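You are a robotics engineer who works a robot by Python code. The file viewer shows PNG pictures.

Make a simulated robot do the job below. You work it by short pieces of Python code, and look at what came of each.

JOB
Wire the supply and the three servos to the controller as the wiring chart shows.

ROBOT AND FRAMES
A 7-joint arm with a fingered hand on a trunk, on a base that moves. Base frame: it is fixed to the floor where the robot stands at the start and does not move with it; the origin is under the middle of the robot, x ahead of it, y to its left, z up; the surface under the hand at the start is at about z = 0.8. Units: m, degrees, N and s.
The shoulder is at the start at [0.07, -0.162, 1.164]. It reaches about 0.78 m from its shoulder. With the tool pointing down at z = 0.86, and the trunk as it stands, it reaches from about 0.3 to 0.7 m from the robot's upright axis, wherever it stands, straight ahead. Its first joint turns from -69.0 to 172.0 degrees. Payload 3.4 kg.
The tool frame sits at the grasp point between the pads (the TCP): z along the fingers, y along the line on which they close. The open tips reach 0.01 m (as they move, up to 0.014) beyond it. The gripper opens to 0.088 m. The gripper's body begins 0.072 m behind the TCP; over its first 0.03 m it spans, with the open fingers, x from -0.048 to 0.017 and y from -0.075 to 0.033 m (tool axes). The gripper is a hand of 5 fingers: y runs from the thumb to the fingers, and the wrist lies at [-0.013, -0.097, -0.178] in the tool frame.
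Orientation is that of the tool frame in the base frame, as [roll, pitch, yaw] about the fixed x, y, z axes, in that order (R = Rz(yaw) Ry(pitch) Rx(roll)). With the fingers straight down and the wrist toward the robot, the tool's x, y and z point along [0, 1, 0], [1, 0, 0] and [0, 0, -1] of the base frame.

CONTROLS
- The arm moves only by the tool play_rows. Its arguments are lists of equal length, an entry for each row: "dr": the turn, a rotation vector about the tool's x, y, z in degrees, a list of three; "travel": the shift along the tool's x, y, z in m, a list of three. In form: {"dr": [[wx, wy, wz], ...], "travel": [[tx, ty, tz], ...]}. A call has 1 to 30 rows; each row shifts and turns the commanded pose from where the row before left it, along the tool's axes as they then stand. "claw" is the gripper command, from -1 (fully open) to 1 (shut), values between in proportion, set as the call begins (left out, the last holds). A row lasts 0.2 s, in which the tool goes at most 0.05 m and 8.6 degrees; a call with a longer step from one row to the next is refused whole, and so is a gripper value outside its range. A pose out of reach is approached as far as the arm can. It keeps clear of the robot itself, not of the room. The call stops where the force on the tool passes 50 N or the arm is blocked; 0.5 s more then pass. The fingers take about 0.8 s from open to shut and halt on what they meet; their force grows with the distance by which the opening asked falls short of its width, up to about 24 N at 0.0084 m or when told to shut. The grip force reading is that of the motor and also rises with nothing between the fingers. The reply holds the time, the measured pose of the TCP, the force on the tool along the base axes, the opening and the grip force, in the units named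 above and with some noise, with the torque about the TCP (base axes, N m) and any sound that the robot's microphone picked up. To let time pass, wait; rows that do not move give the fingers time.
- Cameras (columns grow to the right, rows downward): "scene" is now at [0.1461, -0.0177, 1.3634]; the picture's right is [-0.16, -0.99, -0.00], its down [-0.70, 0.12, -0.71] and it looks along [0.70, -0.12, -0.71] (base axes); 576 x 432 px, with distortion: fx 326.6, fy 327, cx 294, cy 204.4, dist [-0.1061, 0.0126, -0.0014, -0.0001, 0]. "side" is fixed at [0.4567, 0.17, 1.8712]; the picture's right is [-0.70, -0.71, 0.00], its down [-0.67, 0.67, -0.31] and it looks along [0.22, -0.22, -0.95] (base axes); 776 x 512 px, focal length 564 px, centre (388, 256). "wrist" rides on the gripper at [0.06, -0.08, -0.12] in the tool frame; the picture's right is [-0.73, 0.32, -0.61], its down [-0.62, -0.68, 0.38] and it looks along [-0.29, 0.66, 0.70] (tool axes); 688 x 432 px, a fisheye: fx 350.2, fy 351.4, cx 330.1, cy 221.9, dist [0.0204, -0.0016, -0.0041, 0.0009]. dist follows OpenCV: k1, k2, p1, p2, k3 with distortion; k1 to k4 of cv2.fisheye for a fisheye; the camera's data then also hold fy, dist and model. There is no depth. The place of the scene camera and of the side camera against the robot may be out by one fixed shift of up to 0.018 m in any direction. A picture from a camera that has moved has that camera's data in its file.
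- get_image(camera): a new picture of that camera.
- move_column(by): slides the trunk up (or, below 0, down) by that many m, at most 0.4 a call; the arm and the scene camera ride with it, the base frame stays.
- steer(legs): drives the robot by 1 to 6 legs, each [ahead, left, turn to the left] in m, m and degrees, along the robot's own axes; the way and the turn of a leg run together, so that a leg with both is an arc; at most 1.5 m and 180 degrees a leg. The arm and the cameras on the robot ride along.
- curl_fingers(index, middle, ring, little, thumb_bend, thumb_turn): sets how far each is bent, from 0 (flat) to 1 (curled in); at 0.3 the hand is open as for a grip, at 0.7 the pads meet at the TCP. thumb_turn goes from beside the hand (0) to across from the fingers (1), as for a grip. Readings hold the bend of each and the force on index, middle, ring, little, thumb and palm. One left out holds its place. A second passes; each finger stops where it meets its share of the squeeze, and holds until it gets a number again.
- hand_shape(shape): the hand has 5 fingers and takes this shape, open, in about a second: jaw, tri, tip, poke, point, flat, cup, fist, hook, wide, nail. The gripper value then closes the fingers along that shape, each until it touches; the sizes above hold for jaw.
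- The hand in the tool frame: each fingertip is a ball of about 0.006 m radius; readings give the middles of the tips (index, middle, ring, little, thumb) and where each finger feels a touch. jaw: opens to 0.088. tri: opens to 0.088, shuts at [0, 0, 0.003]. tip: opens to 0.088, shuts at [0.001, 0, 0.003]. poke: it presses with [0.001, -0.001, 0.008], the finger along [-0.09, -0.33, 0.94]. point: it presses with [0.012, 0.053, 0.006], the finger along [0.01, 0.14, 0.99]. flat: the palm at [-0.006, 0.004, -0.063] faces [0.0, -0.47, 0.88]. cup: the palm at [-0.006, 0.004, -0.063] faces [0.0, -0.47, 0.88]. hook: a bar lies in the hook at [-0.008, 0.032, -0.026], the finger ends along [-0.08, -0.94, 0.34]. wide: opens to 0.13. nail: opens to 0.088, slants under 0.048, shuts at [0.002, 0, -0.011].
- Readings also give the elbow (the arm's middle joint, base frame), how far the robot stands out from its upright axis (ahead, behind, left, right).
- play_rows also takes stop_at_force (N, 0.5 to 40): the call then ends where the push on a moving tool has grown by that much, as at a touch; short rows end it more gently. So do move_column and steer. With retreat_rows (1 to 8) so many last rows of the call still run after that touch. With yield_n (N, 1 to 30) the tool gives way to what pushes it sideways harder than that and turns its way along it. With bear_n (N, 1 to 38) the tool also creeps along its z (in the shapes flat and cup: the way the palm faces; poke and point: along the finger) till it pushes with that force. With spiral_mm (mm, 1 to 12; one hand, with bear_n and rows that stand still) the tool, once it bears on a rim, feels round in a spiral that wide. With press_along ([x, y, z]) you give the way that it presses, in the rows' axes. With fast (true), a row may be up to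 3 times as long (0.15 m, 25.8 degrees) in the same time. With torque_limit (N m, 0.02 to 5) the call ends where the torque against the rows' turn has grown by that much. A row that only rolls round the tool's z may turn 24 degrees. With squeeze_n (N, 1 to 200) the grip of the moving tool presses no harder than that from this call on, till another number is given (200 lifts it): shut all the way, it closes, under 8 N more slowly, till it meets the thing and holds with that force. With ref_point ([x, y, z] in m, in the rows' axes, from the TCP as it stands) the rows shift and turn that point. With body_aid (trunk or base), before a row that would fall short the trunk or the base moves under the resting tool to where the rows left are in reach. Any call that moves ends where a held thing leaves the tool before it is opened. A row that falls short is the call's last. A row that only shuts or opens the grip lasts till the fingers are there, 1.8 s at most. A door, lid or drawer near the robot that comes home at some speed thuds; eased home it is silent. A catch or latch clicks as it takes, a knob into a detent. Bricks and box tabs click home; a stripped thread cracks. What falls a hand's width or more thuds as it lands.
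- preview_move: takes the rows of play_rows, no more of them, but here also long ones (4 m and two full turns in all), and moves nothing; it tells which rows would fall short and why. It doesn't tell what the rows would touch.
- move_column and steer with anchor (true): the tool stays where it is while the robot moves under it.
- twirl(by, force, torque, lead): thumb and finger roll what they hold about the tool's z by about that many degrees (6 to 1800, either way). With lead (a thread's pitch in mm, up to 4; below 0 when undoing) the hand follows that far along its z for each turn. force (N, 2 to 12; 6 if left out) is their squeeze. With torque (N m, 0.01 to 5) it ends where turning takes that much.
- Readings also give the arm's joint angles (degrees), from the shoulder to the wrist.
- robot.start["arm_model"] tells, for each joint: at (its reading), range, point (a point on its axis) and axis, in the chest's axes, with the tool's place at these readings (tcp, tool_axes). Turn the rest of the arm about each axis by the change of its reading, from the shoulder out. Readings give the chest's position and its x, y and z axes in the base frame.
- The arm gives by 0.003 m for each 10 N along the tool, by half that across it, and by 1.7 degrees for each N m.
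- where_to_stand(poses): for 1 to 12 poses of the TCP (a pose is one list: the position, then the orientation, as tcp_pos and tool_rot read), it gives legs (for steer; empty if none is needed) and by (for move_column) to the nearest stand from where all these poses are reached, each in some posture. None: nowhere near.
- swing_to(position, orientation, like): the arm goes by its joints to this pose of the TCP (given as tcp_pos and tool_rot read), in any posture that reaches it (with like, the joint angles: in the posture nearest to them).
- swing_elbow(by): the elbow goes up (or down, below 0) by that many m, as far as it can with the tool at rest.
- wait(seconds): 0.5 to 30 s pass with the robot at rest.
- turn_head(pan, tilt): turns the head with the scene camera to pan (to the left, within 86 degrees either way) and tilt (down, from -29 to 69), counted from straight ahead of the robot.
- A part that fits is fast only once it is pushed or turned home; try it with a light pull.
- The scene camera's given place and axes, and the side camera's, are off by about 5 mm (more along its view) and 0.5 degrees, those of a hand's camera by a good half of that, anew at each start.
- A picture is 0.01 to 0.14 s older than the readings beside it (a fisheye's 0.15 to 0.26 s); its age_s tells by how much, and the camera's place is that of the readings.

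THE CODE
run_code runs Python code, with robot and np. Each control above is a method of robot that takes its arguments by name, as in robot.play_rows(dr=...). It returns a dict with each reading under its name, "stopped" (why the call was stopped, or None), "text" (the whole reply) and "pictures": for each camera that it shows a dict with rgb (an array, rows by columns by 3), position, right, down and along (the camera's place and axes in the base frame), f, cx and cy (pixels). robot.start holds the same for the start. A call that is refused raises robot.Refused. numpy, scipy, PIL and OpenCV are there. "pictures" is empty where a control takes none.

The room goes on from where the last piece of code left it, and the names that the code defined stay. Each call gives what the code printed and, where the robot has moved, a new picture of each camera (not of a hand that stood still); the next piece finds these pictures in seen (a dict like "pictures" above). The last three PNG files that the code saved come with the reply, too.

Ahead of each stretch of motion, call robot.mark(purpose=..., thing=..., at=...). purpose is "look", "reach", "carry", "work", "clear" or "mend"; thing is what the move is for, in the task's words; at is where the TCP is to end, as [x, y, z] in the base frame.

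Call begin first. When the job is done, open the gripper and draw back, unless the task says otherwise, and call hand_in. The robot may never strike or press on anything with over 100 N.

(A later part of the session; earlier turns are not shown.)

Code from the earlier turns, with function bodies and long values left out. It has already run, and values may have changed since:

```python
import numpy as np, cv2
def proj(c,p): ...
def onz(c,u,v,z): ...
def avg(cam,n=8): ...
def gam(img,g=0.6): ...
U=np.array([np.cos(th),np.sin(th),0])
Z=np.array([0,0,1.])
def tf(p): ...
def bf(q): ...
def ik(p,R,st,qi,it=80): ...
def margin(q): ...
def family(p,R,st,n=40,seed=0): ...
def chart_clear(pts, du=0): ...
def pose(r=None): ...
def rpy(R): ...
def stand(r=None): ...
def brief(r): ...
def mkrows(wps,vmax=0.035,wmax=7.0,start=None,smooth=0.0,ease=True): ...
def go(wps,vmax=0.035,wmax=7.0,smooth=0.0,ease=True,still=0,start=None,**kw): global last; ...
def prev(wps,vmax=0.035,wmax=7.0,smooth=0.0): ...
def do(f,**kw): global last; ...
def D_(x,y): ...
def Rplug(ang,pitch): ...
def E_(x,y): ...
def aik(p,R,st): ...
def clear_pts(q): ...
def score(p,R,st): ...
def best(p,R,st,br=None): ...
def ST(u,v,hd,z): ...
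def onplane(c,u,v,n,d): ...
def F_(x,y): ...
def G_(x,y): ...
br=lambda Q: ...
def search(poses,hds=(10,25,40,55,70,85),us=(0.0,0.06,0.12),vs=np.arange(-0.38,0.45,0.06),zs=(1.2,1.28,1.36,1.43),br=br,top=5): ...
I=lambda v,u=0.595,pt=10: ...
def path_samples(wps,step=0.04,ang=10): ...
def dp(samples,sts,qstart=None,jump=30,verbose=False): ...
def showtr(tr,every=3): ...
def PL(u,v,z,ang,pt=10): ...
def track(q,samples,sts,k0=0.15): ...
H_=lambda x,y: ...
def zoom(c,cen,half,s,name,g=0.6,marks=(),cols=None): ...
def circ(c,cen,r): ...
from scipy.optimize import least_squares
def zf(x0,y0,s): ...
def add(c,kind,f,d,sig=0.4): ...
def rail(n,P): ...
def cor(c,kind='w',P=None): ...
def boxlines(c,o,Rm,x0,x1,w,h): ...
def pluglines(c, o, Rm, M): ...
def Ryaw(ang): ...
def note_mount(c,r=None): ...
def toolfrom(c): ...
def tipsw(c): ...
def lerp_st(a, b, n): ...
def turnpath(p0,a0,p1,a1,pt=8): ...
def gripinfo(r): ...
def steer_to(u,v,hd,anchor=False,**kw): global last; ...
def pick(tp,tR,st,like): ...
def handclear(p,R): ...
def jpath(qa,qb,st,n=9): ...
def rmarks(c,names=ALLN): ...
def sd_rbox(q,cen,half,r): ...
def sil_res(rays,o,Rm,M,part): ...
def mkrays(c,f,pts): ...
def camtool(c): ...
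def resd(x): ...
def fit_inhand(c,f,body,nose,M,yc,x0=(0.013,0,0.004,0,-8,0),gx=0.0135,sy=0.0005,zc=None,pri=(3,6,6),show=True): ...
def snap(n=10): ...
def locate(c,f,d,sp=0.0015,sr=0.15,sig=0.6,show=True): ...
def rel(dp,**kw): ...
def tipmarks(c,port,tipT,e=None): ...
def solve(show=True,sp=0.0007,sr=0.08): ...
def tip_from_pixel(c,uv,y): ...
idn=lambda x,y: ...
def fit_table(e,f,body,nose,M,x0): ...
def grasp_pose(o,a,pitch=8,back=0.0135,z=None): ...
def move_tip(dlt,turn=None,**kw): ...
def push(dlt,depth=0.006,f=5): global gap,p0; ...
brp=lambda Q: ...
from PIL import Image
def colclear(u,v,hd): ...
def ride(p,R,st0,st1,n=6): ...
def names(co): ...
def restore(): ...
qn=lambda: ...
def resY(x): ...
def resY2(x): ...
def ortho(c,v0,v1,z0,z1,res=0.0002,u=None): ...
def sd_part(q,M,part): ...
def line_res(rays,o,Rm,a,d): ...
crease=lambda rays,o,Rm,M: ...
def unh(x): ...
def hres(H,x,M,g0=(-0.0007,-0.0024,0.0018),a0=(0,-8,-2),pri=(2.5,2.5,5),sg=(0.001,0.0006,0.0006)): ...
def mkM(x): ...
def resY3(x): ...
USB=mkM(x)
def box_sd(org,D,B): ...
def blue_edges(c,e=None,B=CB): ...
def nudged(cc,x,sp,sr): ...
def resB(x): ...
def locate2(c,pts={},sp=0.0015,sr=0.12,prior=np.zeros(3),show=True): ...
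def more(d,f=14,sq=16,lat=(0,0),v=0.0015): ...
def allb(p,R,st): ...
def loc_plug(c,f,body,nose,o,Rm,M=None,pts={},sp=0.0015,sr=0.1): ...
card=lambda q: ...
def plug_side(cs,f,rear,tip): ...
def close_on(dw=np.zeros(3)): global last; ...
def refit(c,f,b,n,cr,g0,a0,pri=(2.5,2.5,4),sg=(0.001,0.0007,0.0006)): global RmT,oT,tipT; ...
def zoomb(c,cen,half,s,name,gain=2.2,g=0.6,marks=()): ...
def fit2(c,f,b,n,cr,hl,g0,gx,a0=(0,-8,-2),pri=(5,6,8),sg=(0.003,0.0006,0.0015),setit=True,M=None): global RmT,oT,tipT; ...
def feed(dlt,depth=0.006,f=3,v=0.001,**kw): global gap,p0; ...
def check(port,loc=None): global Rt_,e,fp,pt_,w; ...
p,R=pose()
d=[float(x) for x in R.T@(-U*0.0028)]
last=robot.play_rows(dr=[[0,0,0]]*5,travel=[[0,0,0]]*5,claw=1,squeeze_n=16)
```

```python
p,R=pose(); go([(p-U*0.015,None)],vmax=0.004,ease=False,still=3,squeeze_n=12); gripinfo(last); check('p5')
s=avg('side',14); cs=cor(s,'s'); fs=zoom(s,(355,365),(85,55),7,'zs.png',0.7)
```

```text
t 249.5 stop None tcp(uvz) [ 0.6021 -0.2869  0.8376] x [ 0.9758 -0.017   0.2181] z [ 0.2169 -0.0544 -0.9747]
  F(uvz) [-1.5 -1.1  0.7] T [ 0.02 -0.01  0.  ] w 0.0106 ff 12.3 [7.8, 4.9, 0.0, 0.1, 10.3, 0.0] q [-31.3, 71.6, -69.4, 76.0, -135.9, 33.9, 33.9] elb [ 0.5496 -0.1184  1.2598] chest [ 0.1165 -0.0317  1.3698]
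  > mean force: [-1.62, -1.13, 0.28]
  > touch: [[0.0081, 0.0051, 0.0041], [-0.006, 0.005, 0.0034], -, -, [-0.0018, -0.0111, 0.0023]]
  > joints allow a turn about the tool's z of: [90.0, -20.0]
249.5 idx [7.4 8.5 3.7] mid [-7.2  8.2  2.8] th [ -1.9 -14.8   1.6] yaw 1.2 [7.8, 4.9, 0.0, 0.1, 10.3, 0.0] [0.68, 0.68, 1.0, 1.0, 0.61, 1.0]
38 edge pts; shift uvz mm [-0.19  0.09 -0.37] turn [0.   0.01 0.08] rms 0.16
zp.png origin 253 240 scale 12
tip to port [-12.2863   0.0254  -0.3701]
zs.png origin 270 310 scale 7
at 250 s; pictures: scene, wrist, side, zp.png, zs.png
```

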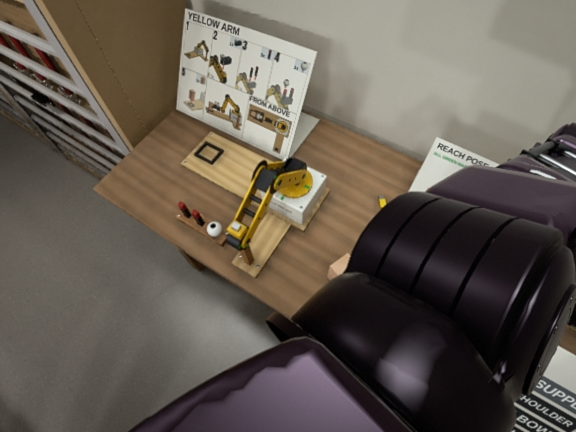

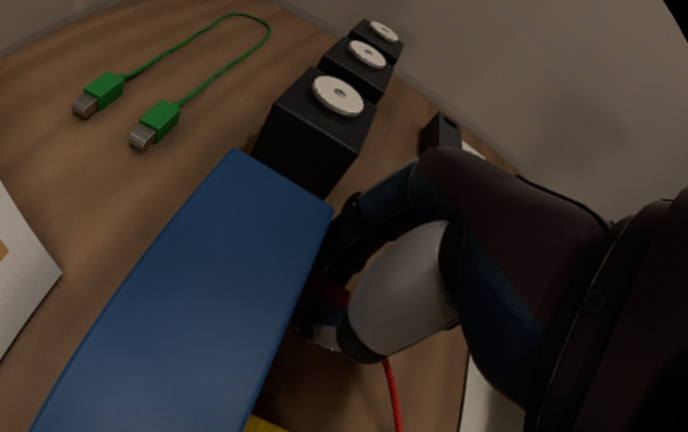

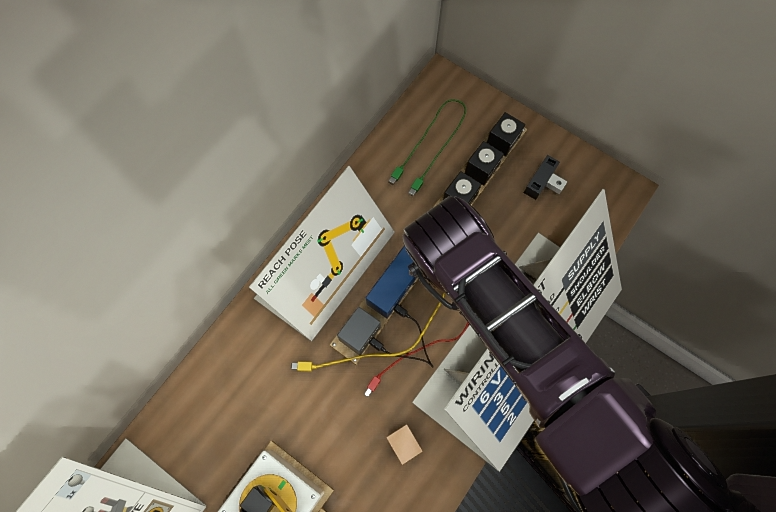

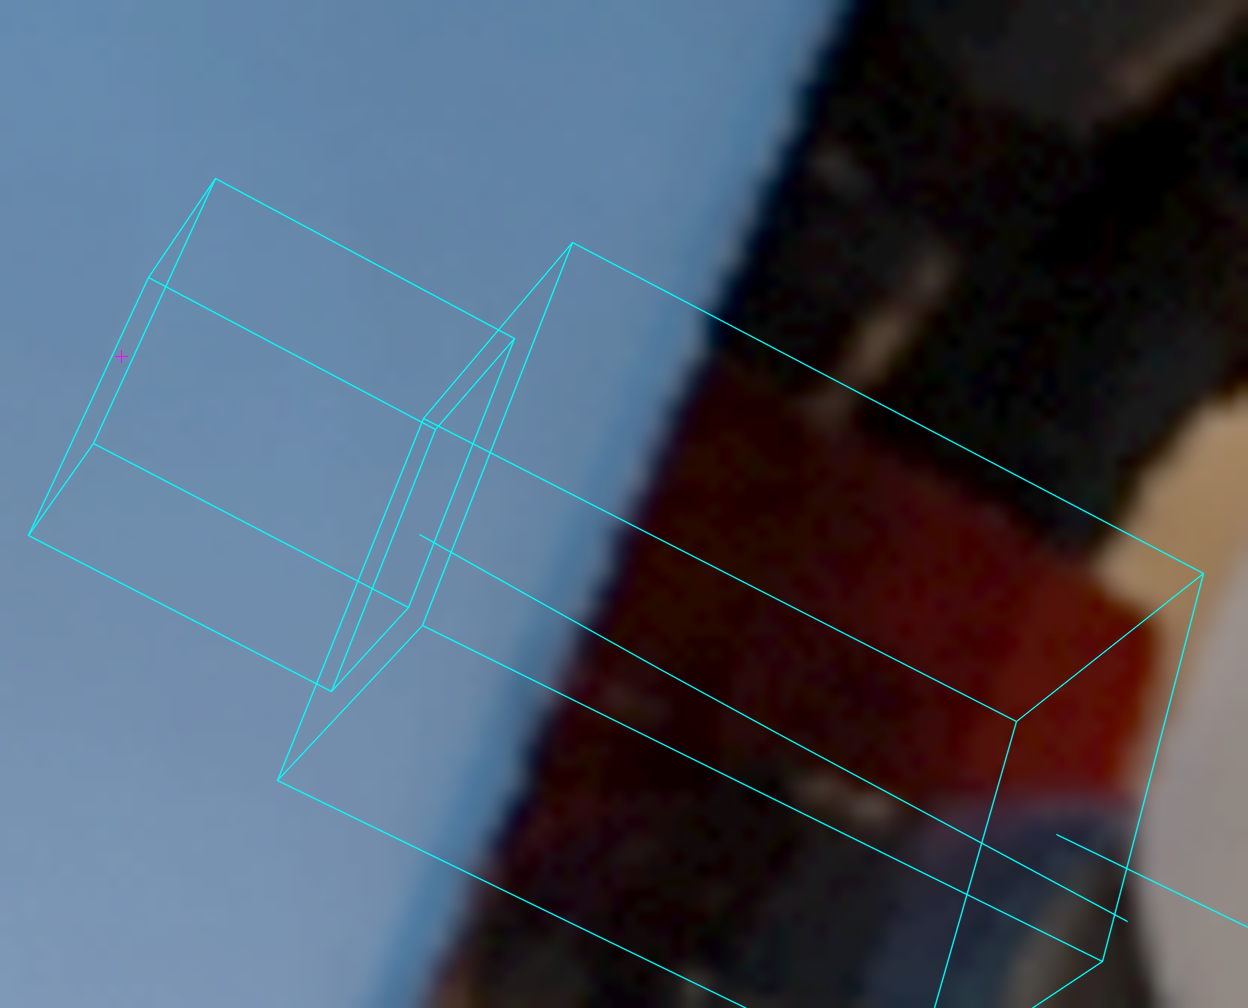

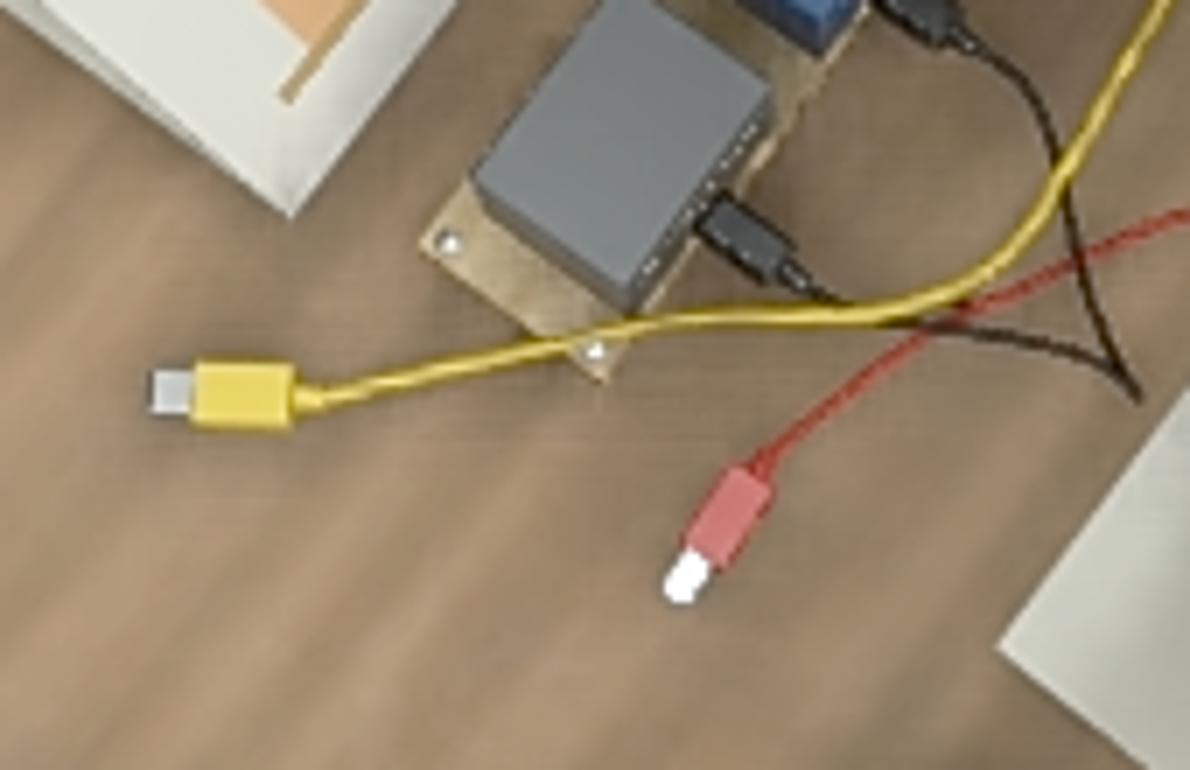

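```python
restore()
or1,ar1=plug_side(cs,fs,(752,478),(680,597)); oy2,ay2=plug_side(cs,fs,(292,395),(150,392))
for xy in ((770,462),(850,397),(930,335),(1080,255),(1190,212)): print('red',tf(onz(cs,*fs(*xy),0.804)))
for xy,z in (((950,325),0.81),((1078,258),0.81),((1140,400),0.81),((1000,648),0.803)): print('black/foot',tf(onz(cs,*fs(*xy),z)))
gy,Rgy=grasp_pose(oy2,ay2,8,0.015,0.8088)
stA=stand()
print('y2',allb(gy,Rgy,stA),handclear(gy,Rgy))
for v0,hd in ((-0.03,86),(-0.1,86),(-0.16,86),(-0.16,75),(-0.22,75),(-0.22,86)):
  for zc in (1.30,1.37):
    st=ST(0.115,v0,hd,zc); print(v0,hd,zc,round(colclear(0.115,v0,hd),3),[ (nm,round(best(*g,st,brp)[0],2)) for nm,g in (('y2',(gy,Rgy)),('sh',I(-0.376,0.6,8)),('el',I(-0.458,0.6,8)),('r 100',PL(0.545,0.025,0.812,100,8)),('r 75',PL(0.548,0.025,0.812,75,4)),('r 55',PL(0.56,0.025,0.812,55,8)),('r 130',PL(0.538,0.02,0.812,130,8)))])
```

```text
front [0.562  0.0363 0.8086] angle 94.0 len 0.0353
front [0.6968 0.079  0.8086] angle 34.0 len 0.0379
red [0.5632 0.0036 0.804 ]
red [ 0.5559 -0.0226  0.804 ]
red [ 0.5481 -0.0484  0.804 ]
red [ 0.5278 -0.0894  0.804 ]
red [ 0.5103 -0.1163  0.804 ]
black/foot [ 0.5451 -0.0529  0.81  ]
black/foot [ 0.5276 -0.0874  0.81  ]
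black/foot [ 0.493  -0.0662  0.81  ]
black/foot [0.4865 0.007  0.803 ]
y2 ['q3-,q6+ 1.41 [  41.   60. -113.   65. -123.   53.   -6.] cl 0.121 mg 28', 'q3-,q6- 0.65 [  7.  58. -52.  65.  36. -68. 157.] cl 0.121 mg 13', 'q3+ 1.26 [ 31.   2.  96.  65. -69. -43.  73.] cl 0.114 mg 25'] (0.003, 0.0)
-0.03 86 1.3 0.058 [('y2', np.float64(1.07)), ('sh', np.float64(0.66)), ('el', np.float64(0.27)), ('r 100', np.float64(0.21)), ('r 75', np.float64(-8.0)), ('r 55', np.float64(0.35)), ('r 130', np.float64(0.7))]
-0.03 86 1.37 0.058 [('y2', np.float64(1.42)), ('sh', np.float64(1.37)), ('el', -9), ('r 100', np.float64(0.14)), ('r 75', np.float64(-8.0)), ('r 55', np.float64(0.34)), ('r 130', np.float64(0.6))]
-0.1 86 1.3 0.058 [('y2', np.float64(0.93)), ('sh', np.float64(0.8)), ('el', np.float64(0.8)), ('r 100', np.float64(-8.0)), ('r 75', np.float64(0.12)), ('r 55', np.float64(0.34)), ('r 130', np.float64(0.71))]
-0.1 86 1.37 0.058 [('y2', np.float64(1.36)), ('sh', np.float64(1.59)), ('el', np.float64(1.31)), ('r 100', np.float64(-0.09)), ('r 75', np.float64(0.02)), ('r 55', np.float64(0.24)), ('r 130', np.float64(0.61))]
-0.16 86 1.3 0.058 [('y2', np.float64(0.85)), ('sh', np.float64(1.33)), ('el', np.float64(0.55)), ('r 100', np.float64(-8.0)), ('r 75', np.float64(0.12)), ('r 55', np.float64(0.29)), ('r 130', np.float64(0.33))]
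-0.16 86 1.37 0.058 [('y2', np.float64(1.24)), ('sh', np.float64(1.67)), ('el', np.float64(1.54)), ('r 100', np.float64(-8.0)), ('r 75', np.float64(0.01)), ('r 55', np.float64(0.17)), ('r 130', np.float64(0.54))]
-0.16 75 1.3 0.077 [('y2', np.float64(0.75)), ('sh', np.float64(1.62)), ('el', np.float64(1.21)), ('r 100', np.float64(-8.0)), ('r 75', np.float64(0.12)), ('r 55', np.float64(0.26)), ('r 130', np.float64(0.03))]
-0.16 75 1.37 0.077 [('y2', -9), ('sh', np.float64(1.65)), ('el', np.float64(1.6)), ('r 100', np.float64(-0.95)), ('r 75', np.float64(0.01)), ('r 55', np.float64(0.15)), ('r 130', np.float64(0.26))]
-0.22 75 1.3 0.077 [('y2', np.float64(0.73)), ('sh', np.float64(1.29)), ('el', np.float64(0.36)), ('r 100', np.float64(0.11)), ('r 75', np.float64(0.11)), ('r 55', np.float64(0.19)), ('r 130', np.float64(-8.0))]
-0.22 75 1.37 0.077 [('y2', -9), ('sh', np.float64(1.61)), ('el', np.float64(1.65)), ('r 100', np.float64(0.01)), ('r 75', np.float64(-0.08)), ('r 55', np.float64(0.0)), ('r 130', np.float64(-8.0))]
-0.22 86 1.3 0.058 [('y2', np.float64(0.83)), ('sh', np.float64(1.09)), ('el', np.float64(1.15)), ('r 100', np.float64(-8.0)), ('r 75', np.float64(0.12)), ('r 55', np.float64(0.22)), ('r 130', np.float64(-8.0))]
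-0.22 86 1.37 0.058 [('y2', -9), ('sh', np.float64(1.71)), ('el', np.float64(1.64)), ('r 100', np.float64(-8.0)), ('r 75', np.float64(-0.03)), ('r 55', np.float64(0.08)), ('r 130', np.float64(0.06))]
at 250 s; pictures: none, as the robot has not moved
```

```python
restore()
p,R=pose()
robot.mark(purpose='clear',thing='red lead, plug in port 5',at=[float(x) for x in p+bf([-0.012,0,0.05])])
last=robot.play_rows(dr=[[0,0,0]]*2,travel=[[0,0,0]]*2,claw=0.28,squeeze_n=9); gripinfo(last)
p,R=pose()
wps=[(p+bf([-0.006,0,0.02]),R),PL(0.588,-0.25,0.893,0,10),PL(0.61,-0.04,0.90,15,8),PL(0.66,0.052,0.88,30,8),(gy+Z*0.026,Rgy)]
sm=path_samples([(p,R)]+wps); tr=track(qn(),sm,stand()); showtr(tr,3); print([handclear(*s) for s in sm])
robot.mark(purpose='reach',thing='yellow lead, second plug',at=[float(x) for x in gy])
go(wps,vmax=0.033,smooth=0.02,still=3)
w=snap(10); WY7=w; e=cor(w)
fy=zoom(w,(290,305),(70,55),9,'z.png',0.6,marks=pluglines(e,oy2,Ryaw(ay2),USB))
s=avg('side',10); fs=zoom(s,(440,270),(60,50),9,'zs.png',0.7)
```

```text
251.2 idx [ 6.9 21.9  3.6] mid [-6.7 21.6  2.9] th [ -0.5 -22.5   2.7] yaw 1.3 [0.2, 0.0, 0.0, 0.0, 0.1, 0.1] [0.55, 0.55, 0.95, 0.98, 0.55, 1.0]
    0 [ -31.   72.  -70.   76. -136.   34.   33.] 0.123 28 [ 0.55 -0.12  1.26]
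    3 [ -35.   85.  -69.   96. -143.   34.   45.] 0.115 21 [ 0.58 -0.1   1.32]
    6 [ -24.   87.  -62.  104. -135.   51.   29.] 0.116 29 [ 0.59 -0.08  1.33]
    9 [ -13.   83.  -54.  104. -130.   69.   14.] 0.122 12 [ 0.58 -0.07  1.31]
    12 [   1.   72.  -51.   90. -137.   76.  -10.] 0.133 5 [ 0.57 -0.05  1.25]
    14 [   7.   63.  -54.   73. -141.   71.  -20.] 0.121 10 [ 0.56 -0.03  1.21]
[(0.026, 0.0), (0.046, 0.0), (0.065, 0.006), (0.084, 0.021), (0.085, 0.019), (0.086, 0.017), (0.088, 0.016), (0.089, 0.017), (0.09, 0.018), (0.091, 0.019), (0.084, 0.012), (0.075, 0.006), (0.055, 0.021), (0.034, 0.0), (0.02, 0.0)]
t 255.0 stop None tcp(uvz) [0.6842 0.071  0.8364] x [0.8219 0.5523 0.1392] z [ 0.1175  0.0747 -0.9903]
  F(uvz) [-0.6  0.2 -0.1] T [0.02 0.03 0.02] w 0.0333 ff 0.0 [0.0, 0.0, 0.1, 0.1, 0.1, 0.0] q [7.0, 63.4, -54.7, 73.6, -141.3, 70.7, -19.0] elb [ 0.5542 -0.0287  1.2143] chest [ 0.1182 -0.0307  1.3713]
  > mean force: [0.07, 0.21, -0.08]
  > joints allow a turn about the tool's z of: [80.0, -30.0]
z.png origin 220 250 scale 9
zs.png origin 380 220 scale 9
at 255 s; pictures: scene, wrist, side, z.png, zs.png
```

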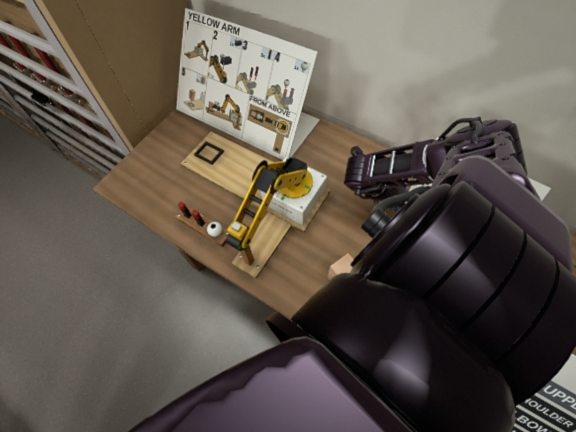

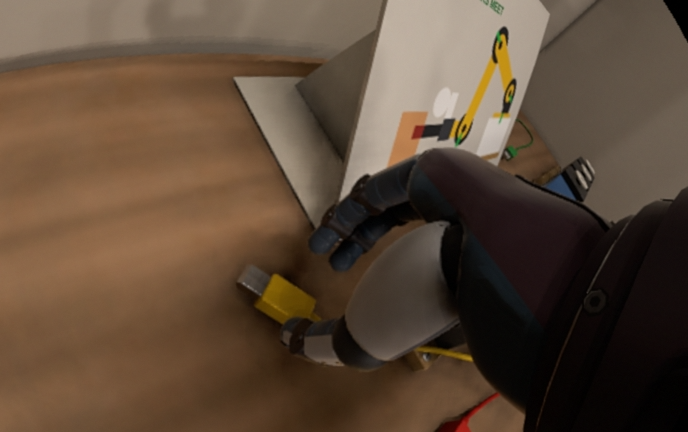

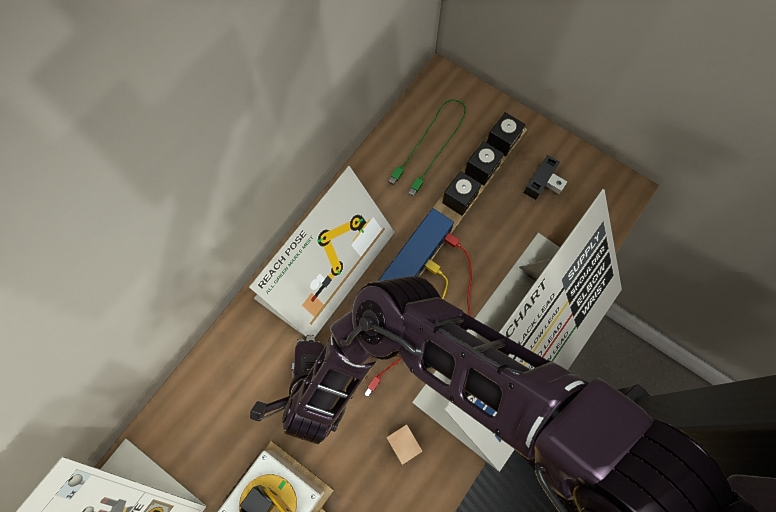

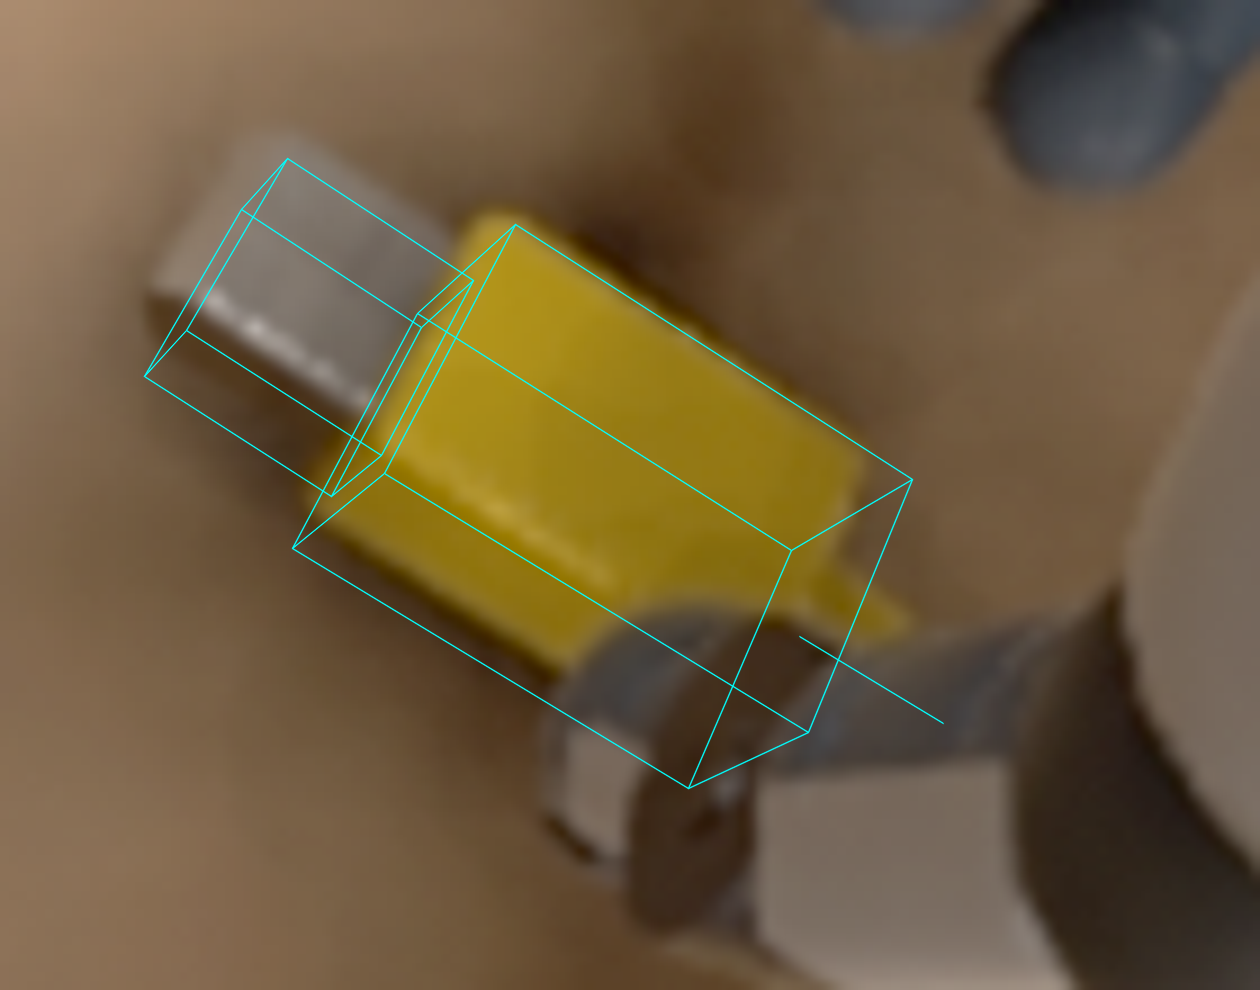

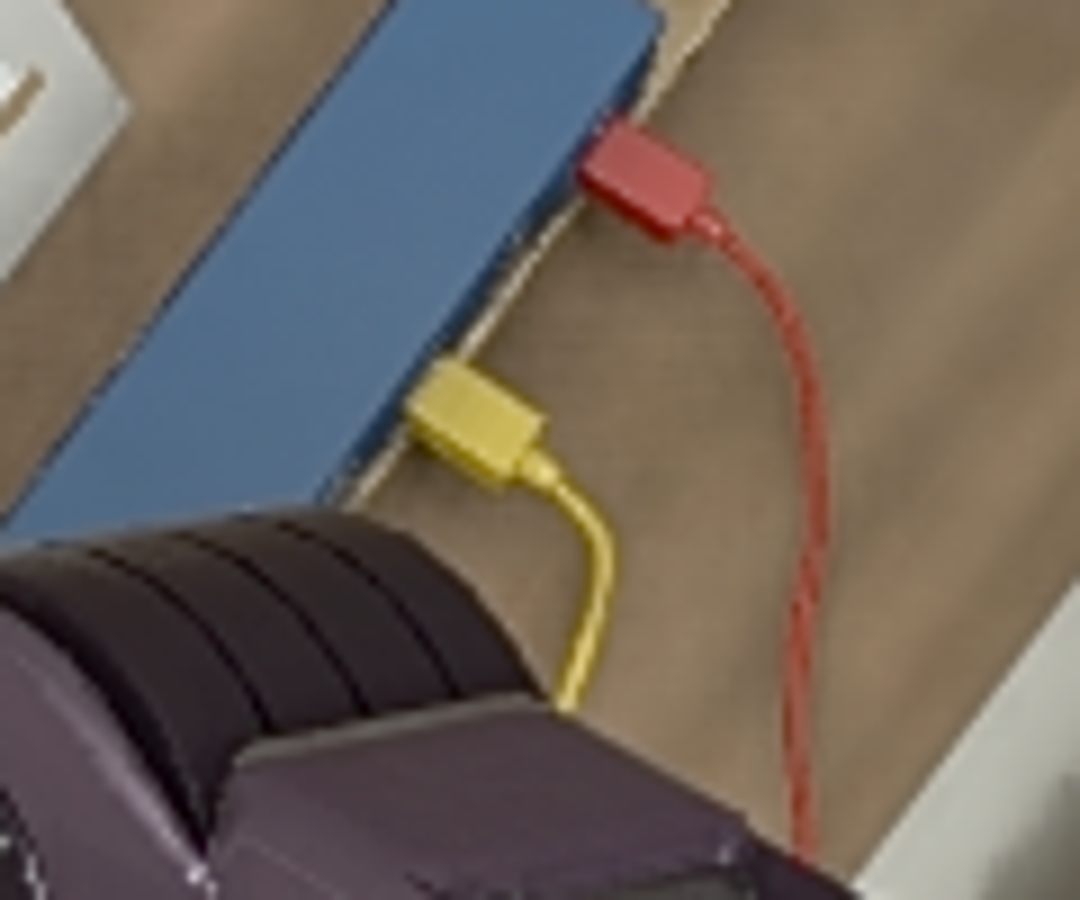

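```python
restore()
import inspect
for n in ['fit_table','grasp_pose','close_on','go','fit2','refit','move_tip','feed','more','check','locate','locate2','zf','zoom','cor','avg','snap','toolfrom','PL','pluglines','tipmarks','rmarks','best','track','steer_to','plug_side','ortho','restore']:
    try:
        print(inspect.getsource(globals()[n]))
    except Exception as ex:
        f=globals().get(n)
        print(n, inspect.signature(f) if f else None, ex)
```

```text
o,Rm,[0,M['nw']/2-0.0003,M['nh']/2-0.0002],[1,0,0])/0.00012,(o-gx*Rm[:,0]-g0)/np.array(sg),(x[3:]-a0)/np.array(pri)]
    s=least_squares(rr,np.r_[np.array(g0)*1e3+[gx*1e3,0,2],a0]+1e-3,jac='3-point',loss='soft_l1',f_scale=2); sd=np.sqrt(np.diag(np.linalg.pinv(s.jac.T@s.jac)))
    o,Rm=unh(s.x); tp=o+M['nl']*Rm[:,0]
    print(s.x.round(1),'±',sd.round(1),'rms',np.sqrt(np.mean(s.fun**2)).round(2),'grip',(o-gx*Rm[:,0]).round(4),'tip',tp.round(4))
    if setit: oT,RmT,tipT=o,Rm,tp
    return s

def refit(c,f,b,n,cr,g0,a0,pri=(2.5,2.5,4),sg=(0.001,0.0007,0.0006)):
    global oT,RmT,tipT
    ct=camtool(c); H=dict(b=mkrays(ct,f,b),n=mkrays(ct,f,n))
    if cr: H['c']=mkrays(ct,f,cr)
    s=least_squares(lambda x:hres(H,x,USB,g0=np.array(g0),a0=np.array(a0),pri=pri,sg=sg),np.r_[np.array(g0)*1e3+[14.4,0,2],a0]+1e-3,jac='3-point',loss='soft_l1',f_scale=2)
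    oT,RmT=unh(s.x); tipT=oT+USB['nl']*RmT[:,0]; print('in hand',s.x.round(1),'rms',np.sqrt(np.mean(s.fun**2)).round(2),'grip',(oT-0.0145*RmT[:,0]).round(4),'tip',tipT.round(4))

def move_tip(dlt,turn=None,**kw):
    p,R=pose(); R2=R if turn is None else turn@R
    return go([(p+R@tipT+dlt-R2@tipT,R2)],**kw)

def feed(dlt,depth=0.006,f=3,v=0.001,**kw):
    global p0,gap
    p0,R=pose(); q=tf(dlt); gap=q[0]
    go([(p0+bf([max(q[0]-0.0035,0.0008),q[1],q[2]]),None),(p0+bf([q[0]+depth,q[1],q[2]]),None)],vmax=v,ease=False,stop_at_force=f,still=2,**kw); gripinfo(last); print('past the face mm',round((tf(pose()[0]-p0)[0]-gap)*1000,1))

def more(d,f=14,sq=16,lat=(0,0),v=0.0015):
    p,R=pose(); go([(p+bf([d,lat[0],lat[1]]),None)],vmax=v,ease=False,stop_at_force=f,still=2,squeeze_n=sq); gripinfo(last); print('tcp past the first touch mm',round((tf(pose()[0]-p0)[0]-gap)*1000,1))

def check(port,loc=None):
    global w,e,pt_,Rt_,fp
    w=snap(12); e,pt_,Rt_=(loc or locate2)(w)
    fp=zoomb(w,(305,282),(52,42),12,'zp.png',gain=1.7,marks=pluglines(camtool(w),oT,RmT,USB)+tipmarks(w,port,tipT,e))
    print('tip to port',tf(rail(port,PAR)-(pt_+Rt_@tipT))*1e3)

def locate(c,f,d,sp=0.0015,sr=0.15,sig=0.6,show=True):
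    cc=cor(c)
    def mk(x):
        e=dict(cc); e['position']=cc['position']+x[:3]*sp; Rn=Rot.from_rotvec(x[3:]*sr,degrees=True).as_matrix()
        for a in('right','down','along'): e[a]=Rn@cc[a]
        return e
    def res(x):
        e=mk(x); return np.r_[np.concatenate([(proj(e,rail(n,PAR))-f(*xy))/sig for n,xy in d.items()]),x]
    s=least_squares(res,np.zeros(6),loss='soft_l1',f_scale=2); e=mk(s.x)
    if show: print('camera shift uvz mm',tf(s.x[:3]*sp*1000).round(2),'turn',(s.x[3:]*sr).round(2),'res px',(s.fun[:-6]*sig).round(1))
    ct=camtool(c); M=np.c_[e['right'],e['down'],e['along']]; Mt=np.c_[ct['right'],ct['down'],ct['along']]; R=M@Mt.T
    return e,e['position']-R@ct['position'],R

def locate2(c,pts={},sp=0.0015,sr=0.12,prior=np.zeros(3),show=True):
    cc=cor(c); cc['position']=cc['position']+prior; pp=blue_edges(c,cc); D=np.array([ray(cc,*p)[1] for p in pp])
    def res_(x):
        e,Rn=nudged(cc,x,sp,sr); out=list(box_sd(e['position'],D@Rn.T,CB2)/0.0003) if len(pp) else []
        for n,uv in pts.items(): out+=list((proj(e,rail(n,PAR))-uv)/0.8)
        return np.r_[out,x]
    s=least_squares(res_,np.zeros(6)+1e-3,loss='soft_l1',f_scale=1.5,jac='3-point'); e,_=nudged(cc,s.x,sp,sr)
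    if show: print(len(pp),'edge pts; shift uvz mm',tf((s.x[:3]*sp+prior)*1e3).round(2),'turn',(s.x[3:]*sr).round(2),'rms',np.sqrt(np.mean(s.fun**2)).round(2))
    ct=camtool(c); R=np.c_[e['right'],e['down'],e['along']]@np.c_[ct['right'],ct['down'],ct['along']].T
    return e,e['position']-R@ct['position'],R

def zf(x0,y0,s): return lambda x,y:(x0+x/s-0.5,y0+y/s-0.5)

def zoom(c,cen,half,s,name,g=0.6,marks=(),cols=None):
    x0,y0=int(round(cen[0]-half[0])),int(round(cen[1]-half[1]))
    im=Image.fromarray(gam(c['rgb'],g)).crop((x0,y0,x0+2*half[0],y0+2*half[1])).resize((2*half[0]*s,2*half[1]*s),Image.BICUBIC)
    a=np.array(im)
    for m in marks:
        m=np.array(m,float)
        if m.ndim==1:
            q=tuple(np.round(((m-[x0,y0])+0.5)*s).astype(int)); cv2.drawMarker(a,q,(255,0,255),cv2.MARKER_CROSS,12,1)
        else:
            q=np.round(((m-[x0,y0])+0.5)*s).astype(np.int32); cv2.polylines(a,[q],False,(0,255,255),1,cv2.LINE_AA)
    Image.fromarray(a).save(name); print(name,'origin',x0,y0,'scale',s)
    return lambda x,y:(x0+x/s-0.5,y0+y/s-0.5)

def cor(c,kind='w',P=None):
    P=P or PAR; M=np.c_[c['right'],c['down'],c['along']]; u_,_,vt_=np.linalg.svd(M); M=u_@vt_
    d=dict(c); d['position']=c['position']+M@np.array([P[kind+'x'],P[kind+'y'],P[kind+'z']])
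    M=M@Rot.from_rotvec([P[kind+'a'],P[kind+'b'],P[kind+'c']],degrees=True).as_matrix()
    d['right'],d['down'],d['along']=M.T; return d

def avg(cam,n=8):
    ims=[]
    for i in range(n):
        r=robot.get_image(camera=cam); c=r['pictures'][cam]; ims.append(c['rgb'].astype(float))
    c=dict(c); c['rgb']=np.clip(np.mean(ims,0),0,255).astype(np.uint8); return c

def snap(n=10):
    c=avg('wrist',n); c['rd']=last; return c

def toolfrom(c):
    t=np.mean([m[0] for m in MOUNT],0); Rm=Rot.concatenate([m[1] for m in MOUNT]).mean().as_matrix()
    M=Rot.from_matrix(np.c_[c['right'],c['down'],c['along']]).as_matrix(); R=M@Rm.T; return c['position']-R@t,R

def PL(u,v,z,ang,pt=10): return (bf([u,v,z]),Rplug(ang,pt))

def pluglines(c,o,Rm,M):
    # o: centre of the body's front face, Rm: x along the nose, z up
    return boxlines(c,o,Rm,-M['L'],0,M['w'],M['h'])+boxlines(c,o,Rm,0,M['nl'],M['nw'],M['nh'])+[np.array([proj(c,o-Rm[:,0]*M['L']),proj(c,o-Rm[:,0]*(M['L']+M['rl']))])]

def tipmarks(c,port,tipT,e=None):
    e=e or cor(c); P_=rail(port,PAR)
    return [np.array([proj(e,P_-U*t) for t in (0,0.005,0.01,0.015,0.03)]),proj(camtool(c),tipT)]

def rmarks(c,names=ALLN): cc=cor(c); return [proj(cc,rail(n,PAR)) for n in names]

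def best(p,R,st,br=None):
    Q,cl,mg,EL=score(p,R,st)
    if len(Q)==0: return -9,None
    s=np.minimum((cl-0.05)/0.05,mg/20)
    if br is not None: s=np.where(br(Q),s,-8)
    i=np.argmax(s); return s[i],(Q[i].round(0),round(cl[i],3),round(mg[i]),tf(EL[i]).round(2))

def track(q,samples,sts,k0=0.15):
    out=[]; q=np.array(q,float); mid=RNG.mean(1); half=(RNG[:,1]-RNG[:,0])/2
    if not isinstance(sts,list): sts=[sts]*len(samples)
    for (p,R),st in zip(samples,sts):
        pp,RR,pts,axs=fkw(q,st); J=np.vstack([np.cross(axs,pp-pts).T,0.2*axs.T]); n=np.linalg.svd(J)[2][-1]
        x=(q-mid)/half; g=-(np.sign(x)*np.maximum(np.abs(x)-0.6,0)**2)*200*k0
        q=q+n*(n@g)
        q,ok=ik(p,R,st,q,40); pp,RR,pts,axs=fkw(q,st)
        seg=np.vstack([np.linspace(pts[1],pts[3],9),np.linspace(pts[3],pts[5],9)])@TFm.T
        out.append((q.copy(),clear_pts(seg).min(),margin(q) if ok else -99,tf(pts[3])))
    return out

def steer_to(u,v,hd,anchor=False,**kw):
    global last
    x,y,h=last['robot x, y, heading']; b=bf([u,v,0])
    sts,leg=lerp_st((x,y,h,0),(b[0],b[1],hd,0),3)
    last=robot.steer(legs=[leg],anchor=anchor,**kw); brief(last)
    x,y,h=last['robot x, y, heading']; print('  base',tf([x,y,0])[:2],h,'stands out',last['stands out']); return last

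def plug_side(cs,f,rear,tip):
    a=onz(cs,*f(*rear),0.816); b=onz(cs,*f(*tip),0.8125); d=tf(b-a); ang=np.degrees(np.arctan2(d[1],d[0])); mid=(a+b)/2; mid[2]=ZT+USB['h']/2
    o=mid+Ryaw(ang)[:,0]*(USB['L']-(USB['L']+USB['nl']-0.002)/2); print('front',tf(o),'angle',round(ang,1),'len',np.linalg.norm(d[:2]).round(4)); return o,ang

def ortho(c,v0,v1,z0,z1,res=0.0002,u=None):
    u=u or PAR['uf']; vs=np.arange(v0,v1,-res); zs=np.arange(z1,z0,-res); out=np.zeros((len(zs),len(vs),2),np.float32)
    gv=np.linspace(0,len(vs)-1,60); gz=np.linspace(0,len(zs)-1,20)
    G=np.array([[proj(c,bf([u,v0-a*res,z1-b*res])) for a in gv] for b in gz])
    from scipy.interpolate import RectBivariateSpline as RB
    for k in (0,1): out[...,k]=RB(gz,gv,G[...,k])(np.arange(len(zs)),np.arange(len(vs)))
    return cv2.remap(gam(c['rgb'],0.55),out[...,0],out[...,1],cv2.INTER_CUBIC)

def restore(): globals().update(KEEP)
at 255 s; pictures: none, as the robot has not moved
```

```python
restore()
e=cor(WY7); fy=zf(220,250,9)
body=[(550,228),(700,322),(840,420),(495,210),(868,460),(845,530),(350,555),(450,617),(540,670),(302,500)]
nose=[(320,145),(430,222),(215,170),(165,255)]
r=fit_table(e,fy,body,nose,USB,(0.6968,0.079,34))
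print(r)
```

```text
front centre, angle [699.67  78.83  33.21] rms 2.77
(array([0.6767, 0.1944, 0.8086]), np.float64(33.20747146299363))
at 255 s; pictures: none, as the robot has not moved
```

```python
restore()
o_,a_=r
W=snap(12); e=cor(W)
cen=proj(e,o_-0.008*Ryaw(a_)[:,0]); print(cen)
fy=zoomb(W,cen,(60,48),9,'za.png',gain=1.2,marks=pluglines(e,o_,Ryaw(a_),USB))
fy=zoomb(W,cen,(60,48),9,'zb.png',gain=1.2)
Image.fromarray(gam(W['rgb'],0.6)).resize((1376,864),Image.BICUBIC).save('w.png')
```

```text
[275.2651 296.233 ]
za.png origin 215 248 scale 9
zb.png origin 215 248 scale 9
at 255 s; pictures: za.png, zb.png, w.png
```

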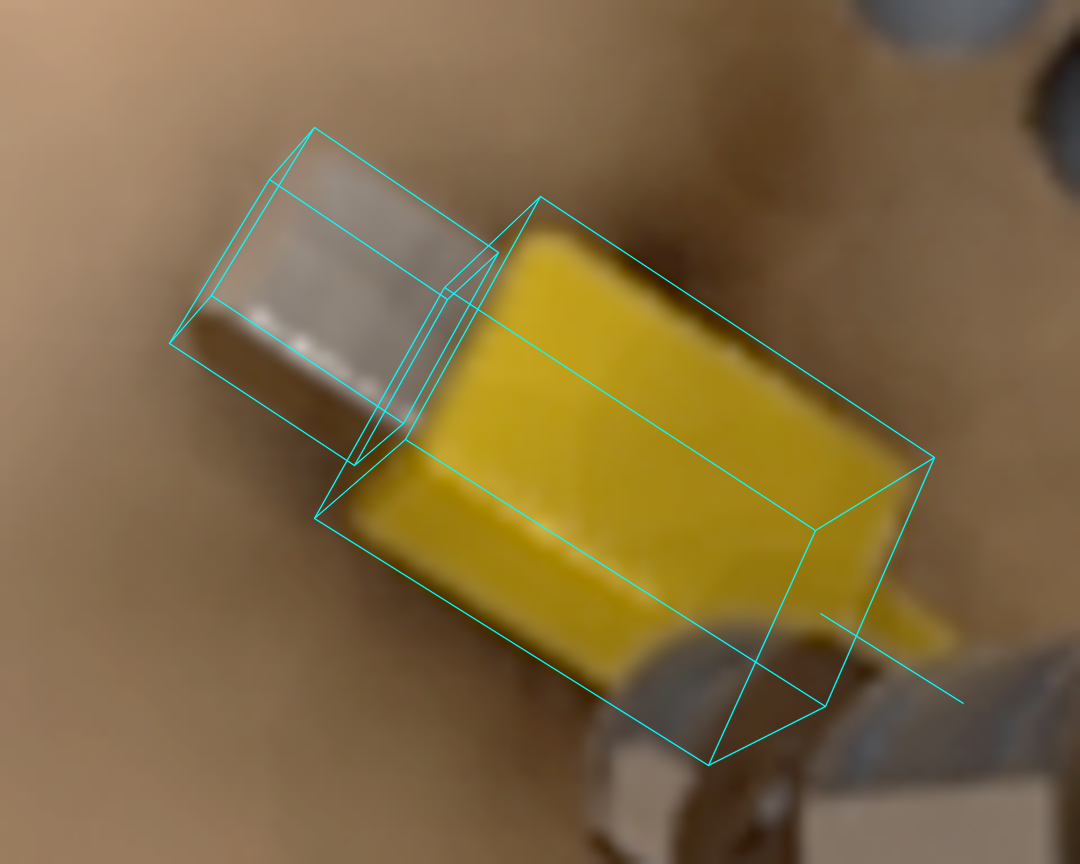

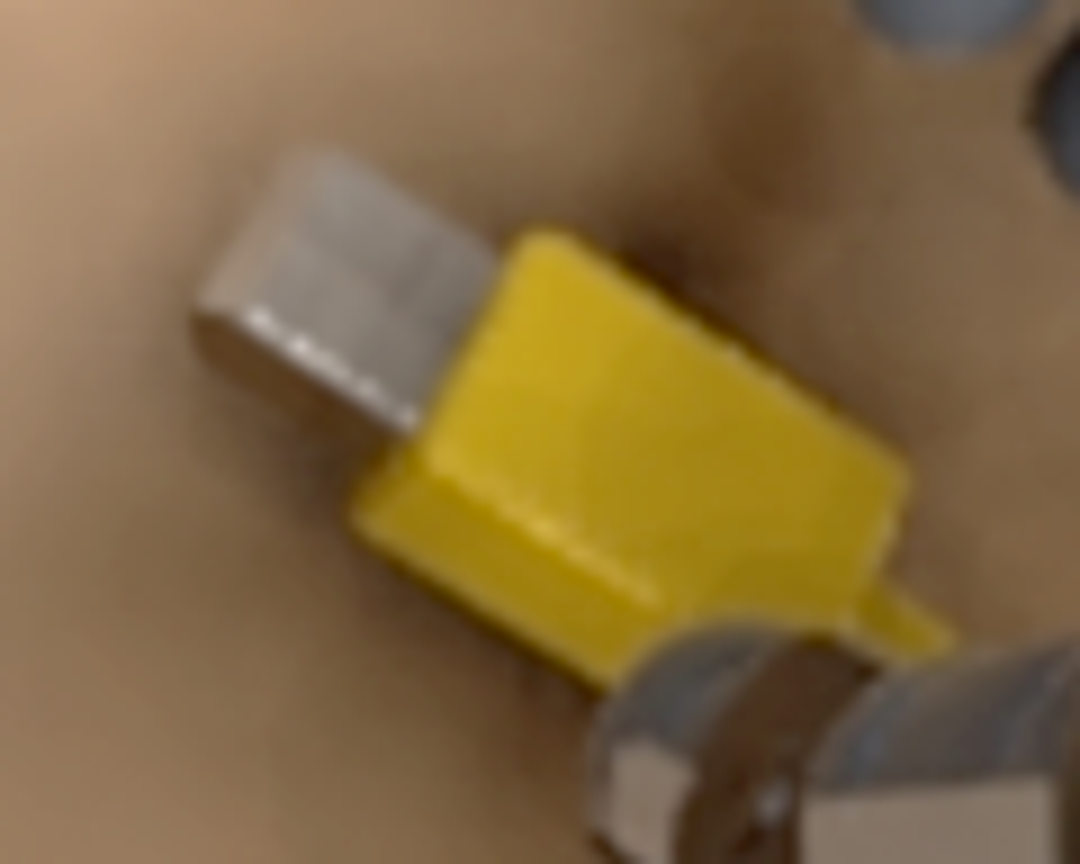

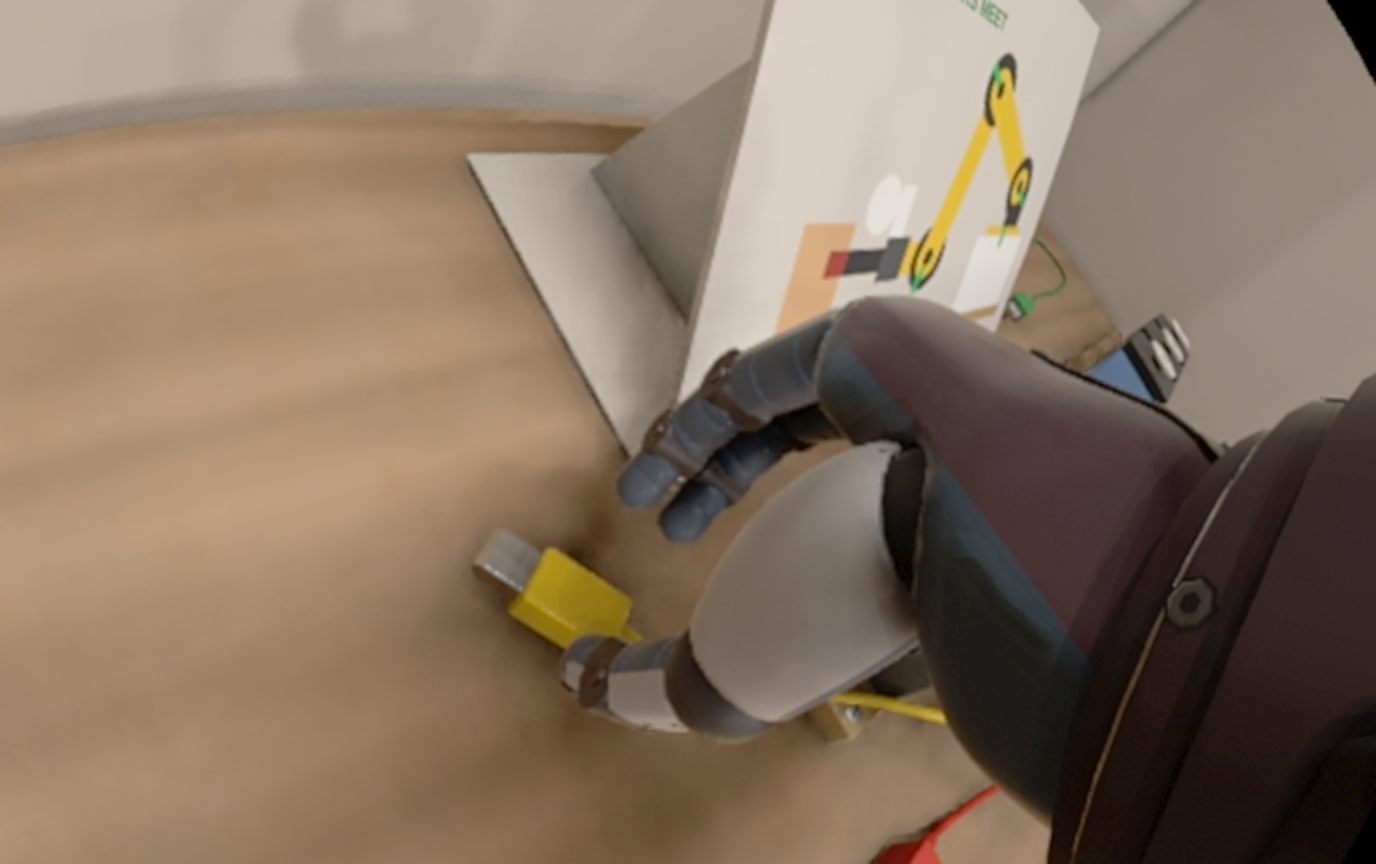

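```python
restore()
cs=avg('side',8); cc=avg('scene',6)
e2=cor(cs,'s')
cen=proj(e2,bf([0.6,-0.2,0.81])); print(cen)
fs=zoom(cs,cen,(230,200),3,'zs.png',g=0.7)
Image.fromarray(gam(cc['rgb'],0.7)).resize((1152,864),Image.BICUBIC).save('sc.png')
B=mkrays(e,fy,[(570,236),(700,322),(840,420),(905,470),(885,545),(530,235),(370,545),(450,597),(590,683),(352,512)]); N=mkrays(e,fy,[(345,155),(470,238),(295,158),(230,250),(192,320),(280,415)])
def res_(x):
    o=bf([x[0]/1000,x[1]/1000,x[3]/1000]); Rm=Ryaw(x[2]); return np.r_[sil_res(B,o,Rm,USB,'b'),sil_res(N,o,Rm,USB,'n')]/0.0002
s=least_squares(res_,[699.7,78.8,33,808.6],jac='3-point',loss='soft_l1',f_scale=2); print(s.x,s.fun.round(1))
s=least_squares(lambda x:res_(np.r_[x,808.55]),[699.7,78.8,33],jac='3-point',loss='soft_l1',f_scale=2); print(s.x,s.fun.round(1))
print(USB); print(tf(e['position']))
```

```text
[425.8034 277.4238]
zs.png origin 196 77 scale 3
[699.1963  79.6187  32.9092 810.0853] [ 0.8  1.  -0.1  0.3 -1.4 -0.   1.2  1.3  0.6 -1.  -0.5  0.1 -0.1 -0.1
 -0.7 -0.2]
[699.4472  78.8307  33.0797] [ 1.2  1.4  0.1  1.2  0.   0.1  1.8  1.9  1.3 -0.6 -0.   0.4  0.4  0.5
 -0.2  0.1]
{'L': np.float64(0.02637965305896178), 'w': np.float64(0.01660358533752251), 'h': np.float64(0.014707006373993574), 'r': np.float64(0.002778357017707822), 'nl': np.float64(0.012053009702258035), 'nw': np.float64(0.011814656865676433), 'nh': np.float64(0.007796135419718883), 'rl': 0.01, 'c': np.float64(0.0018695655528287618), 'k': np.float64(0.7335404545849054)}
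[0.6759 0.1572 0.9613]
at 255 s; pictures: zs.png, sc.png
```

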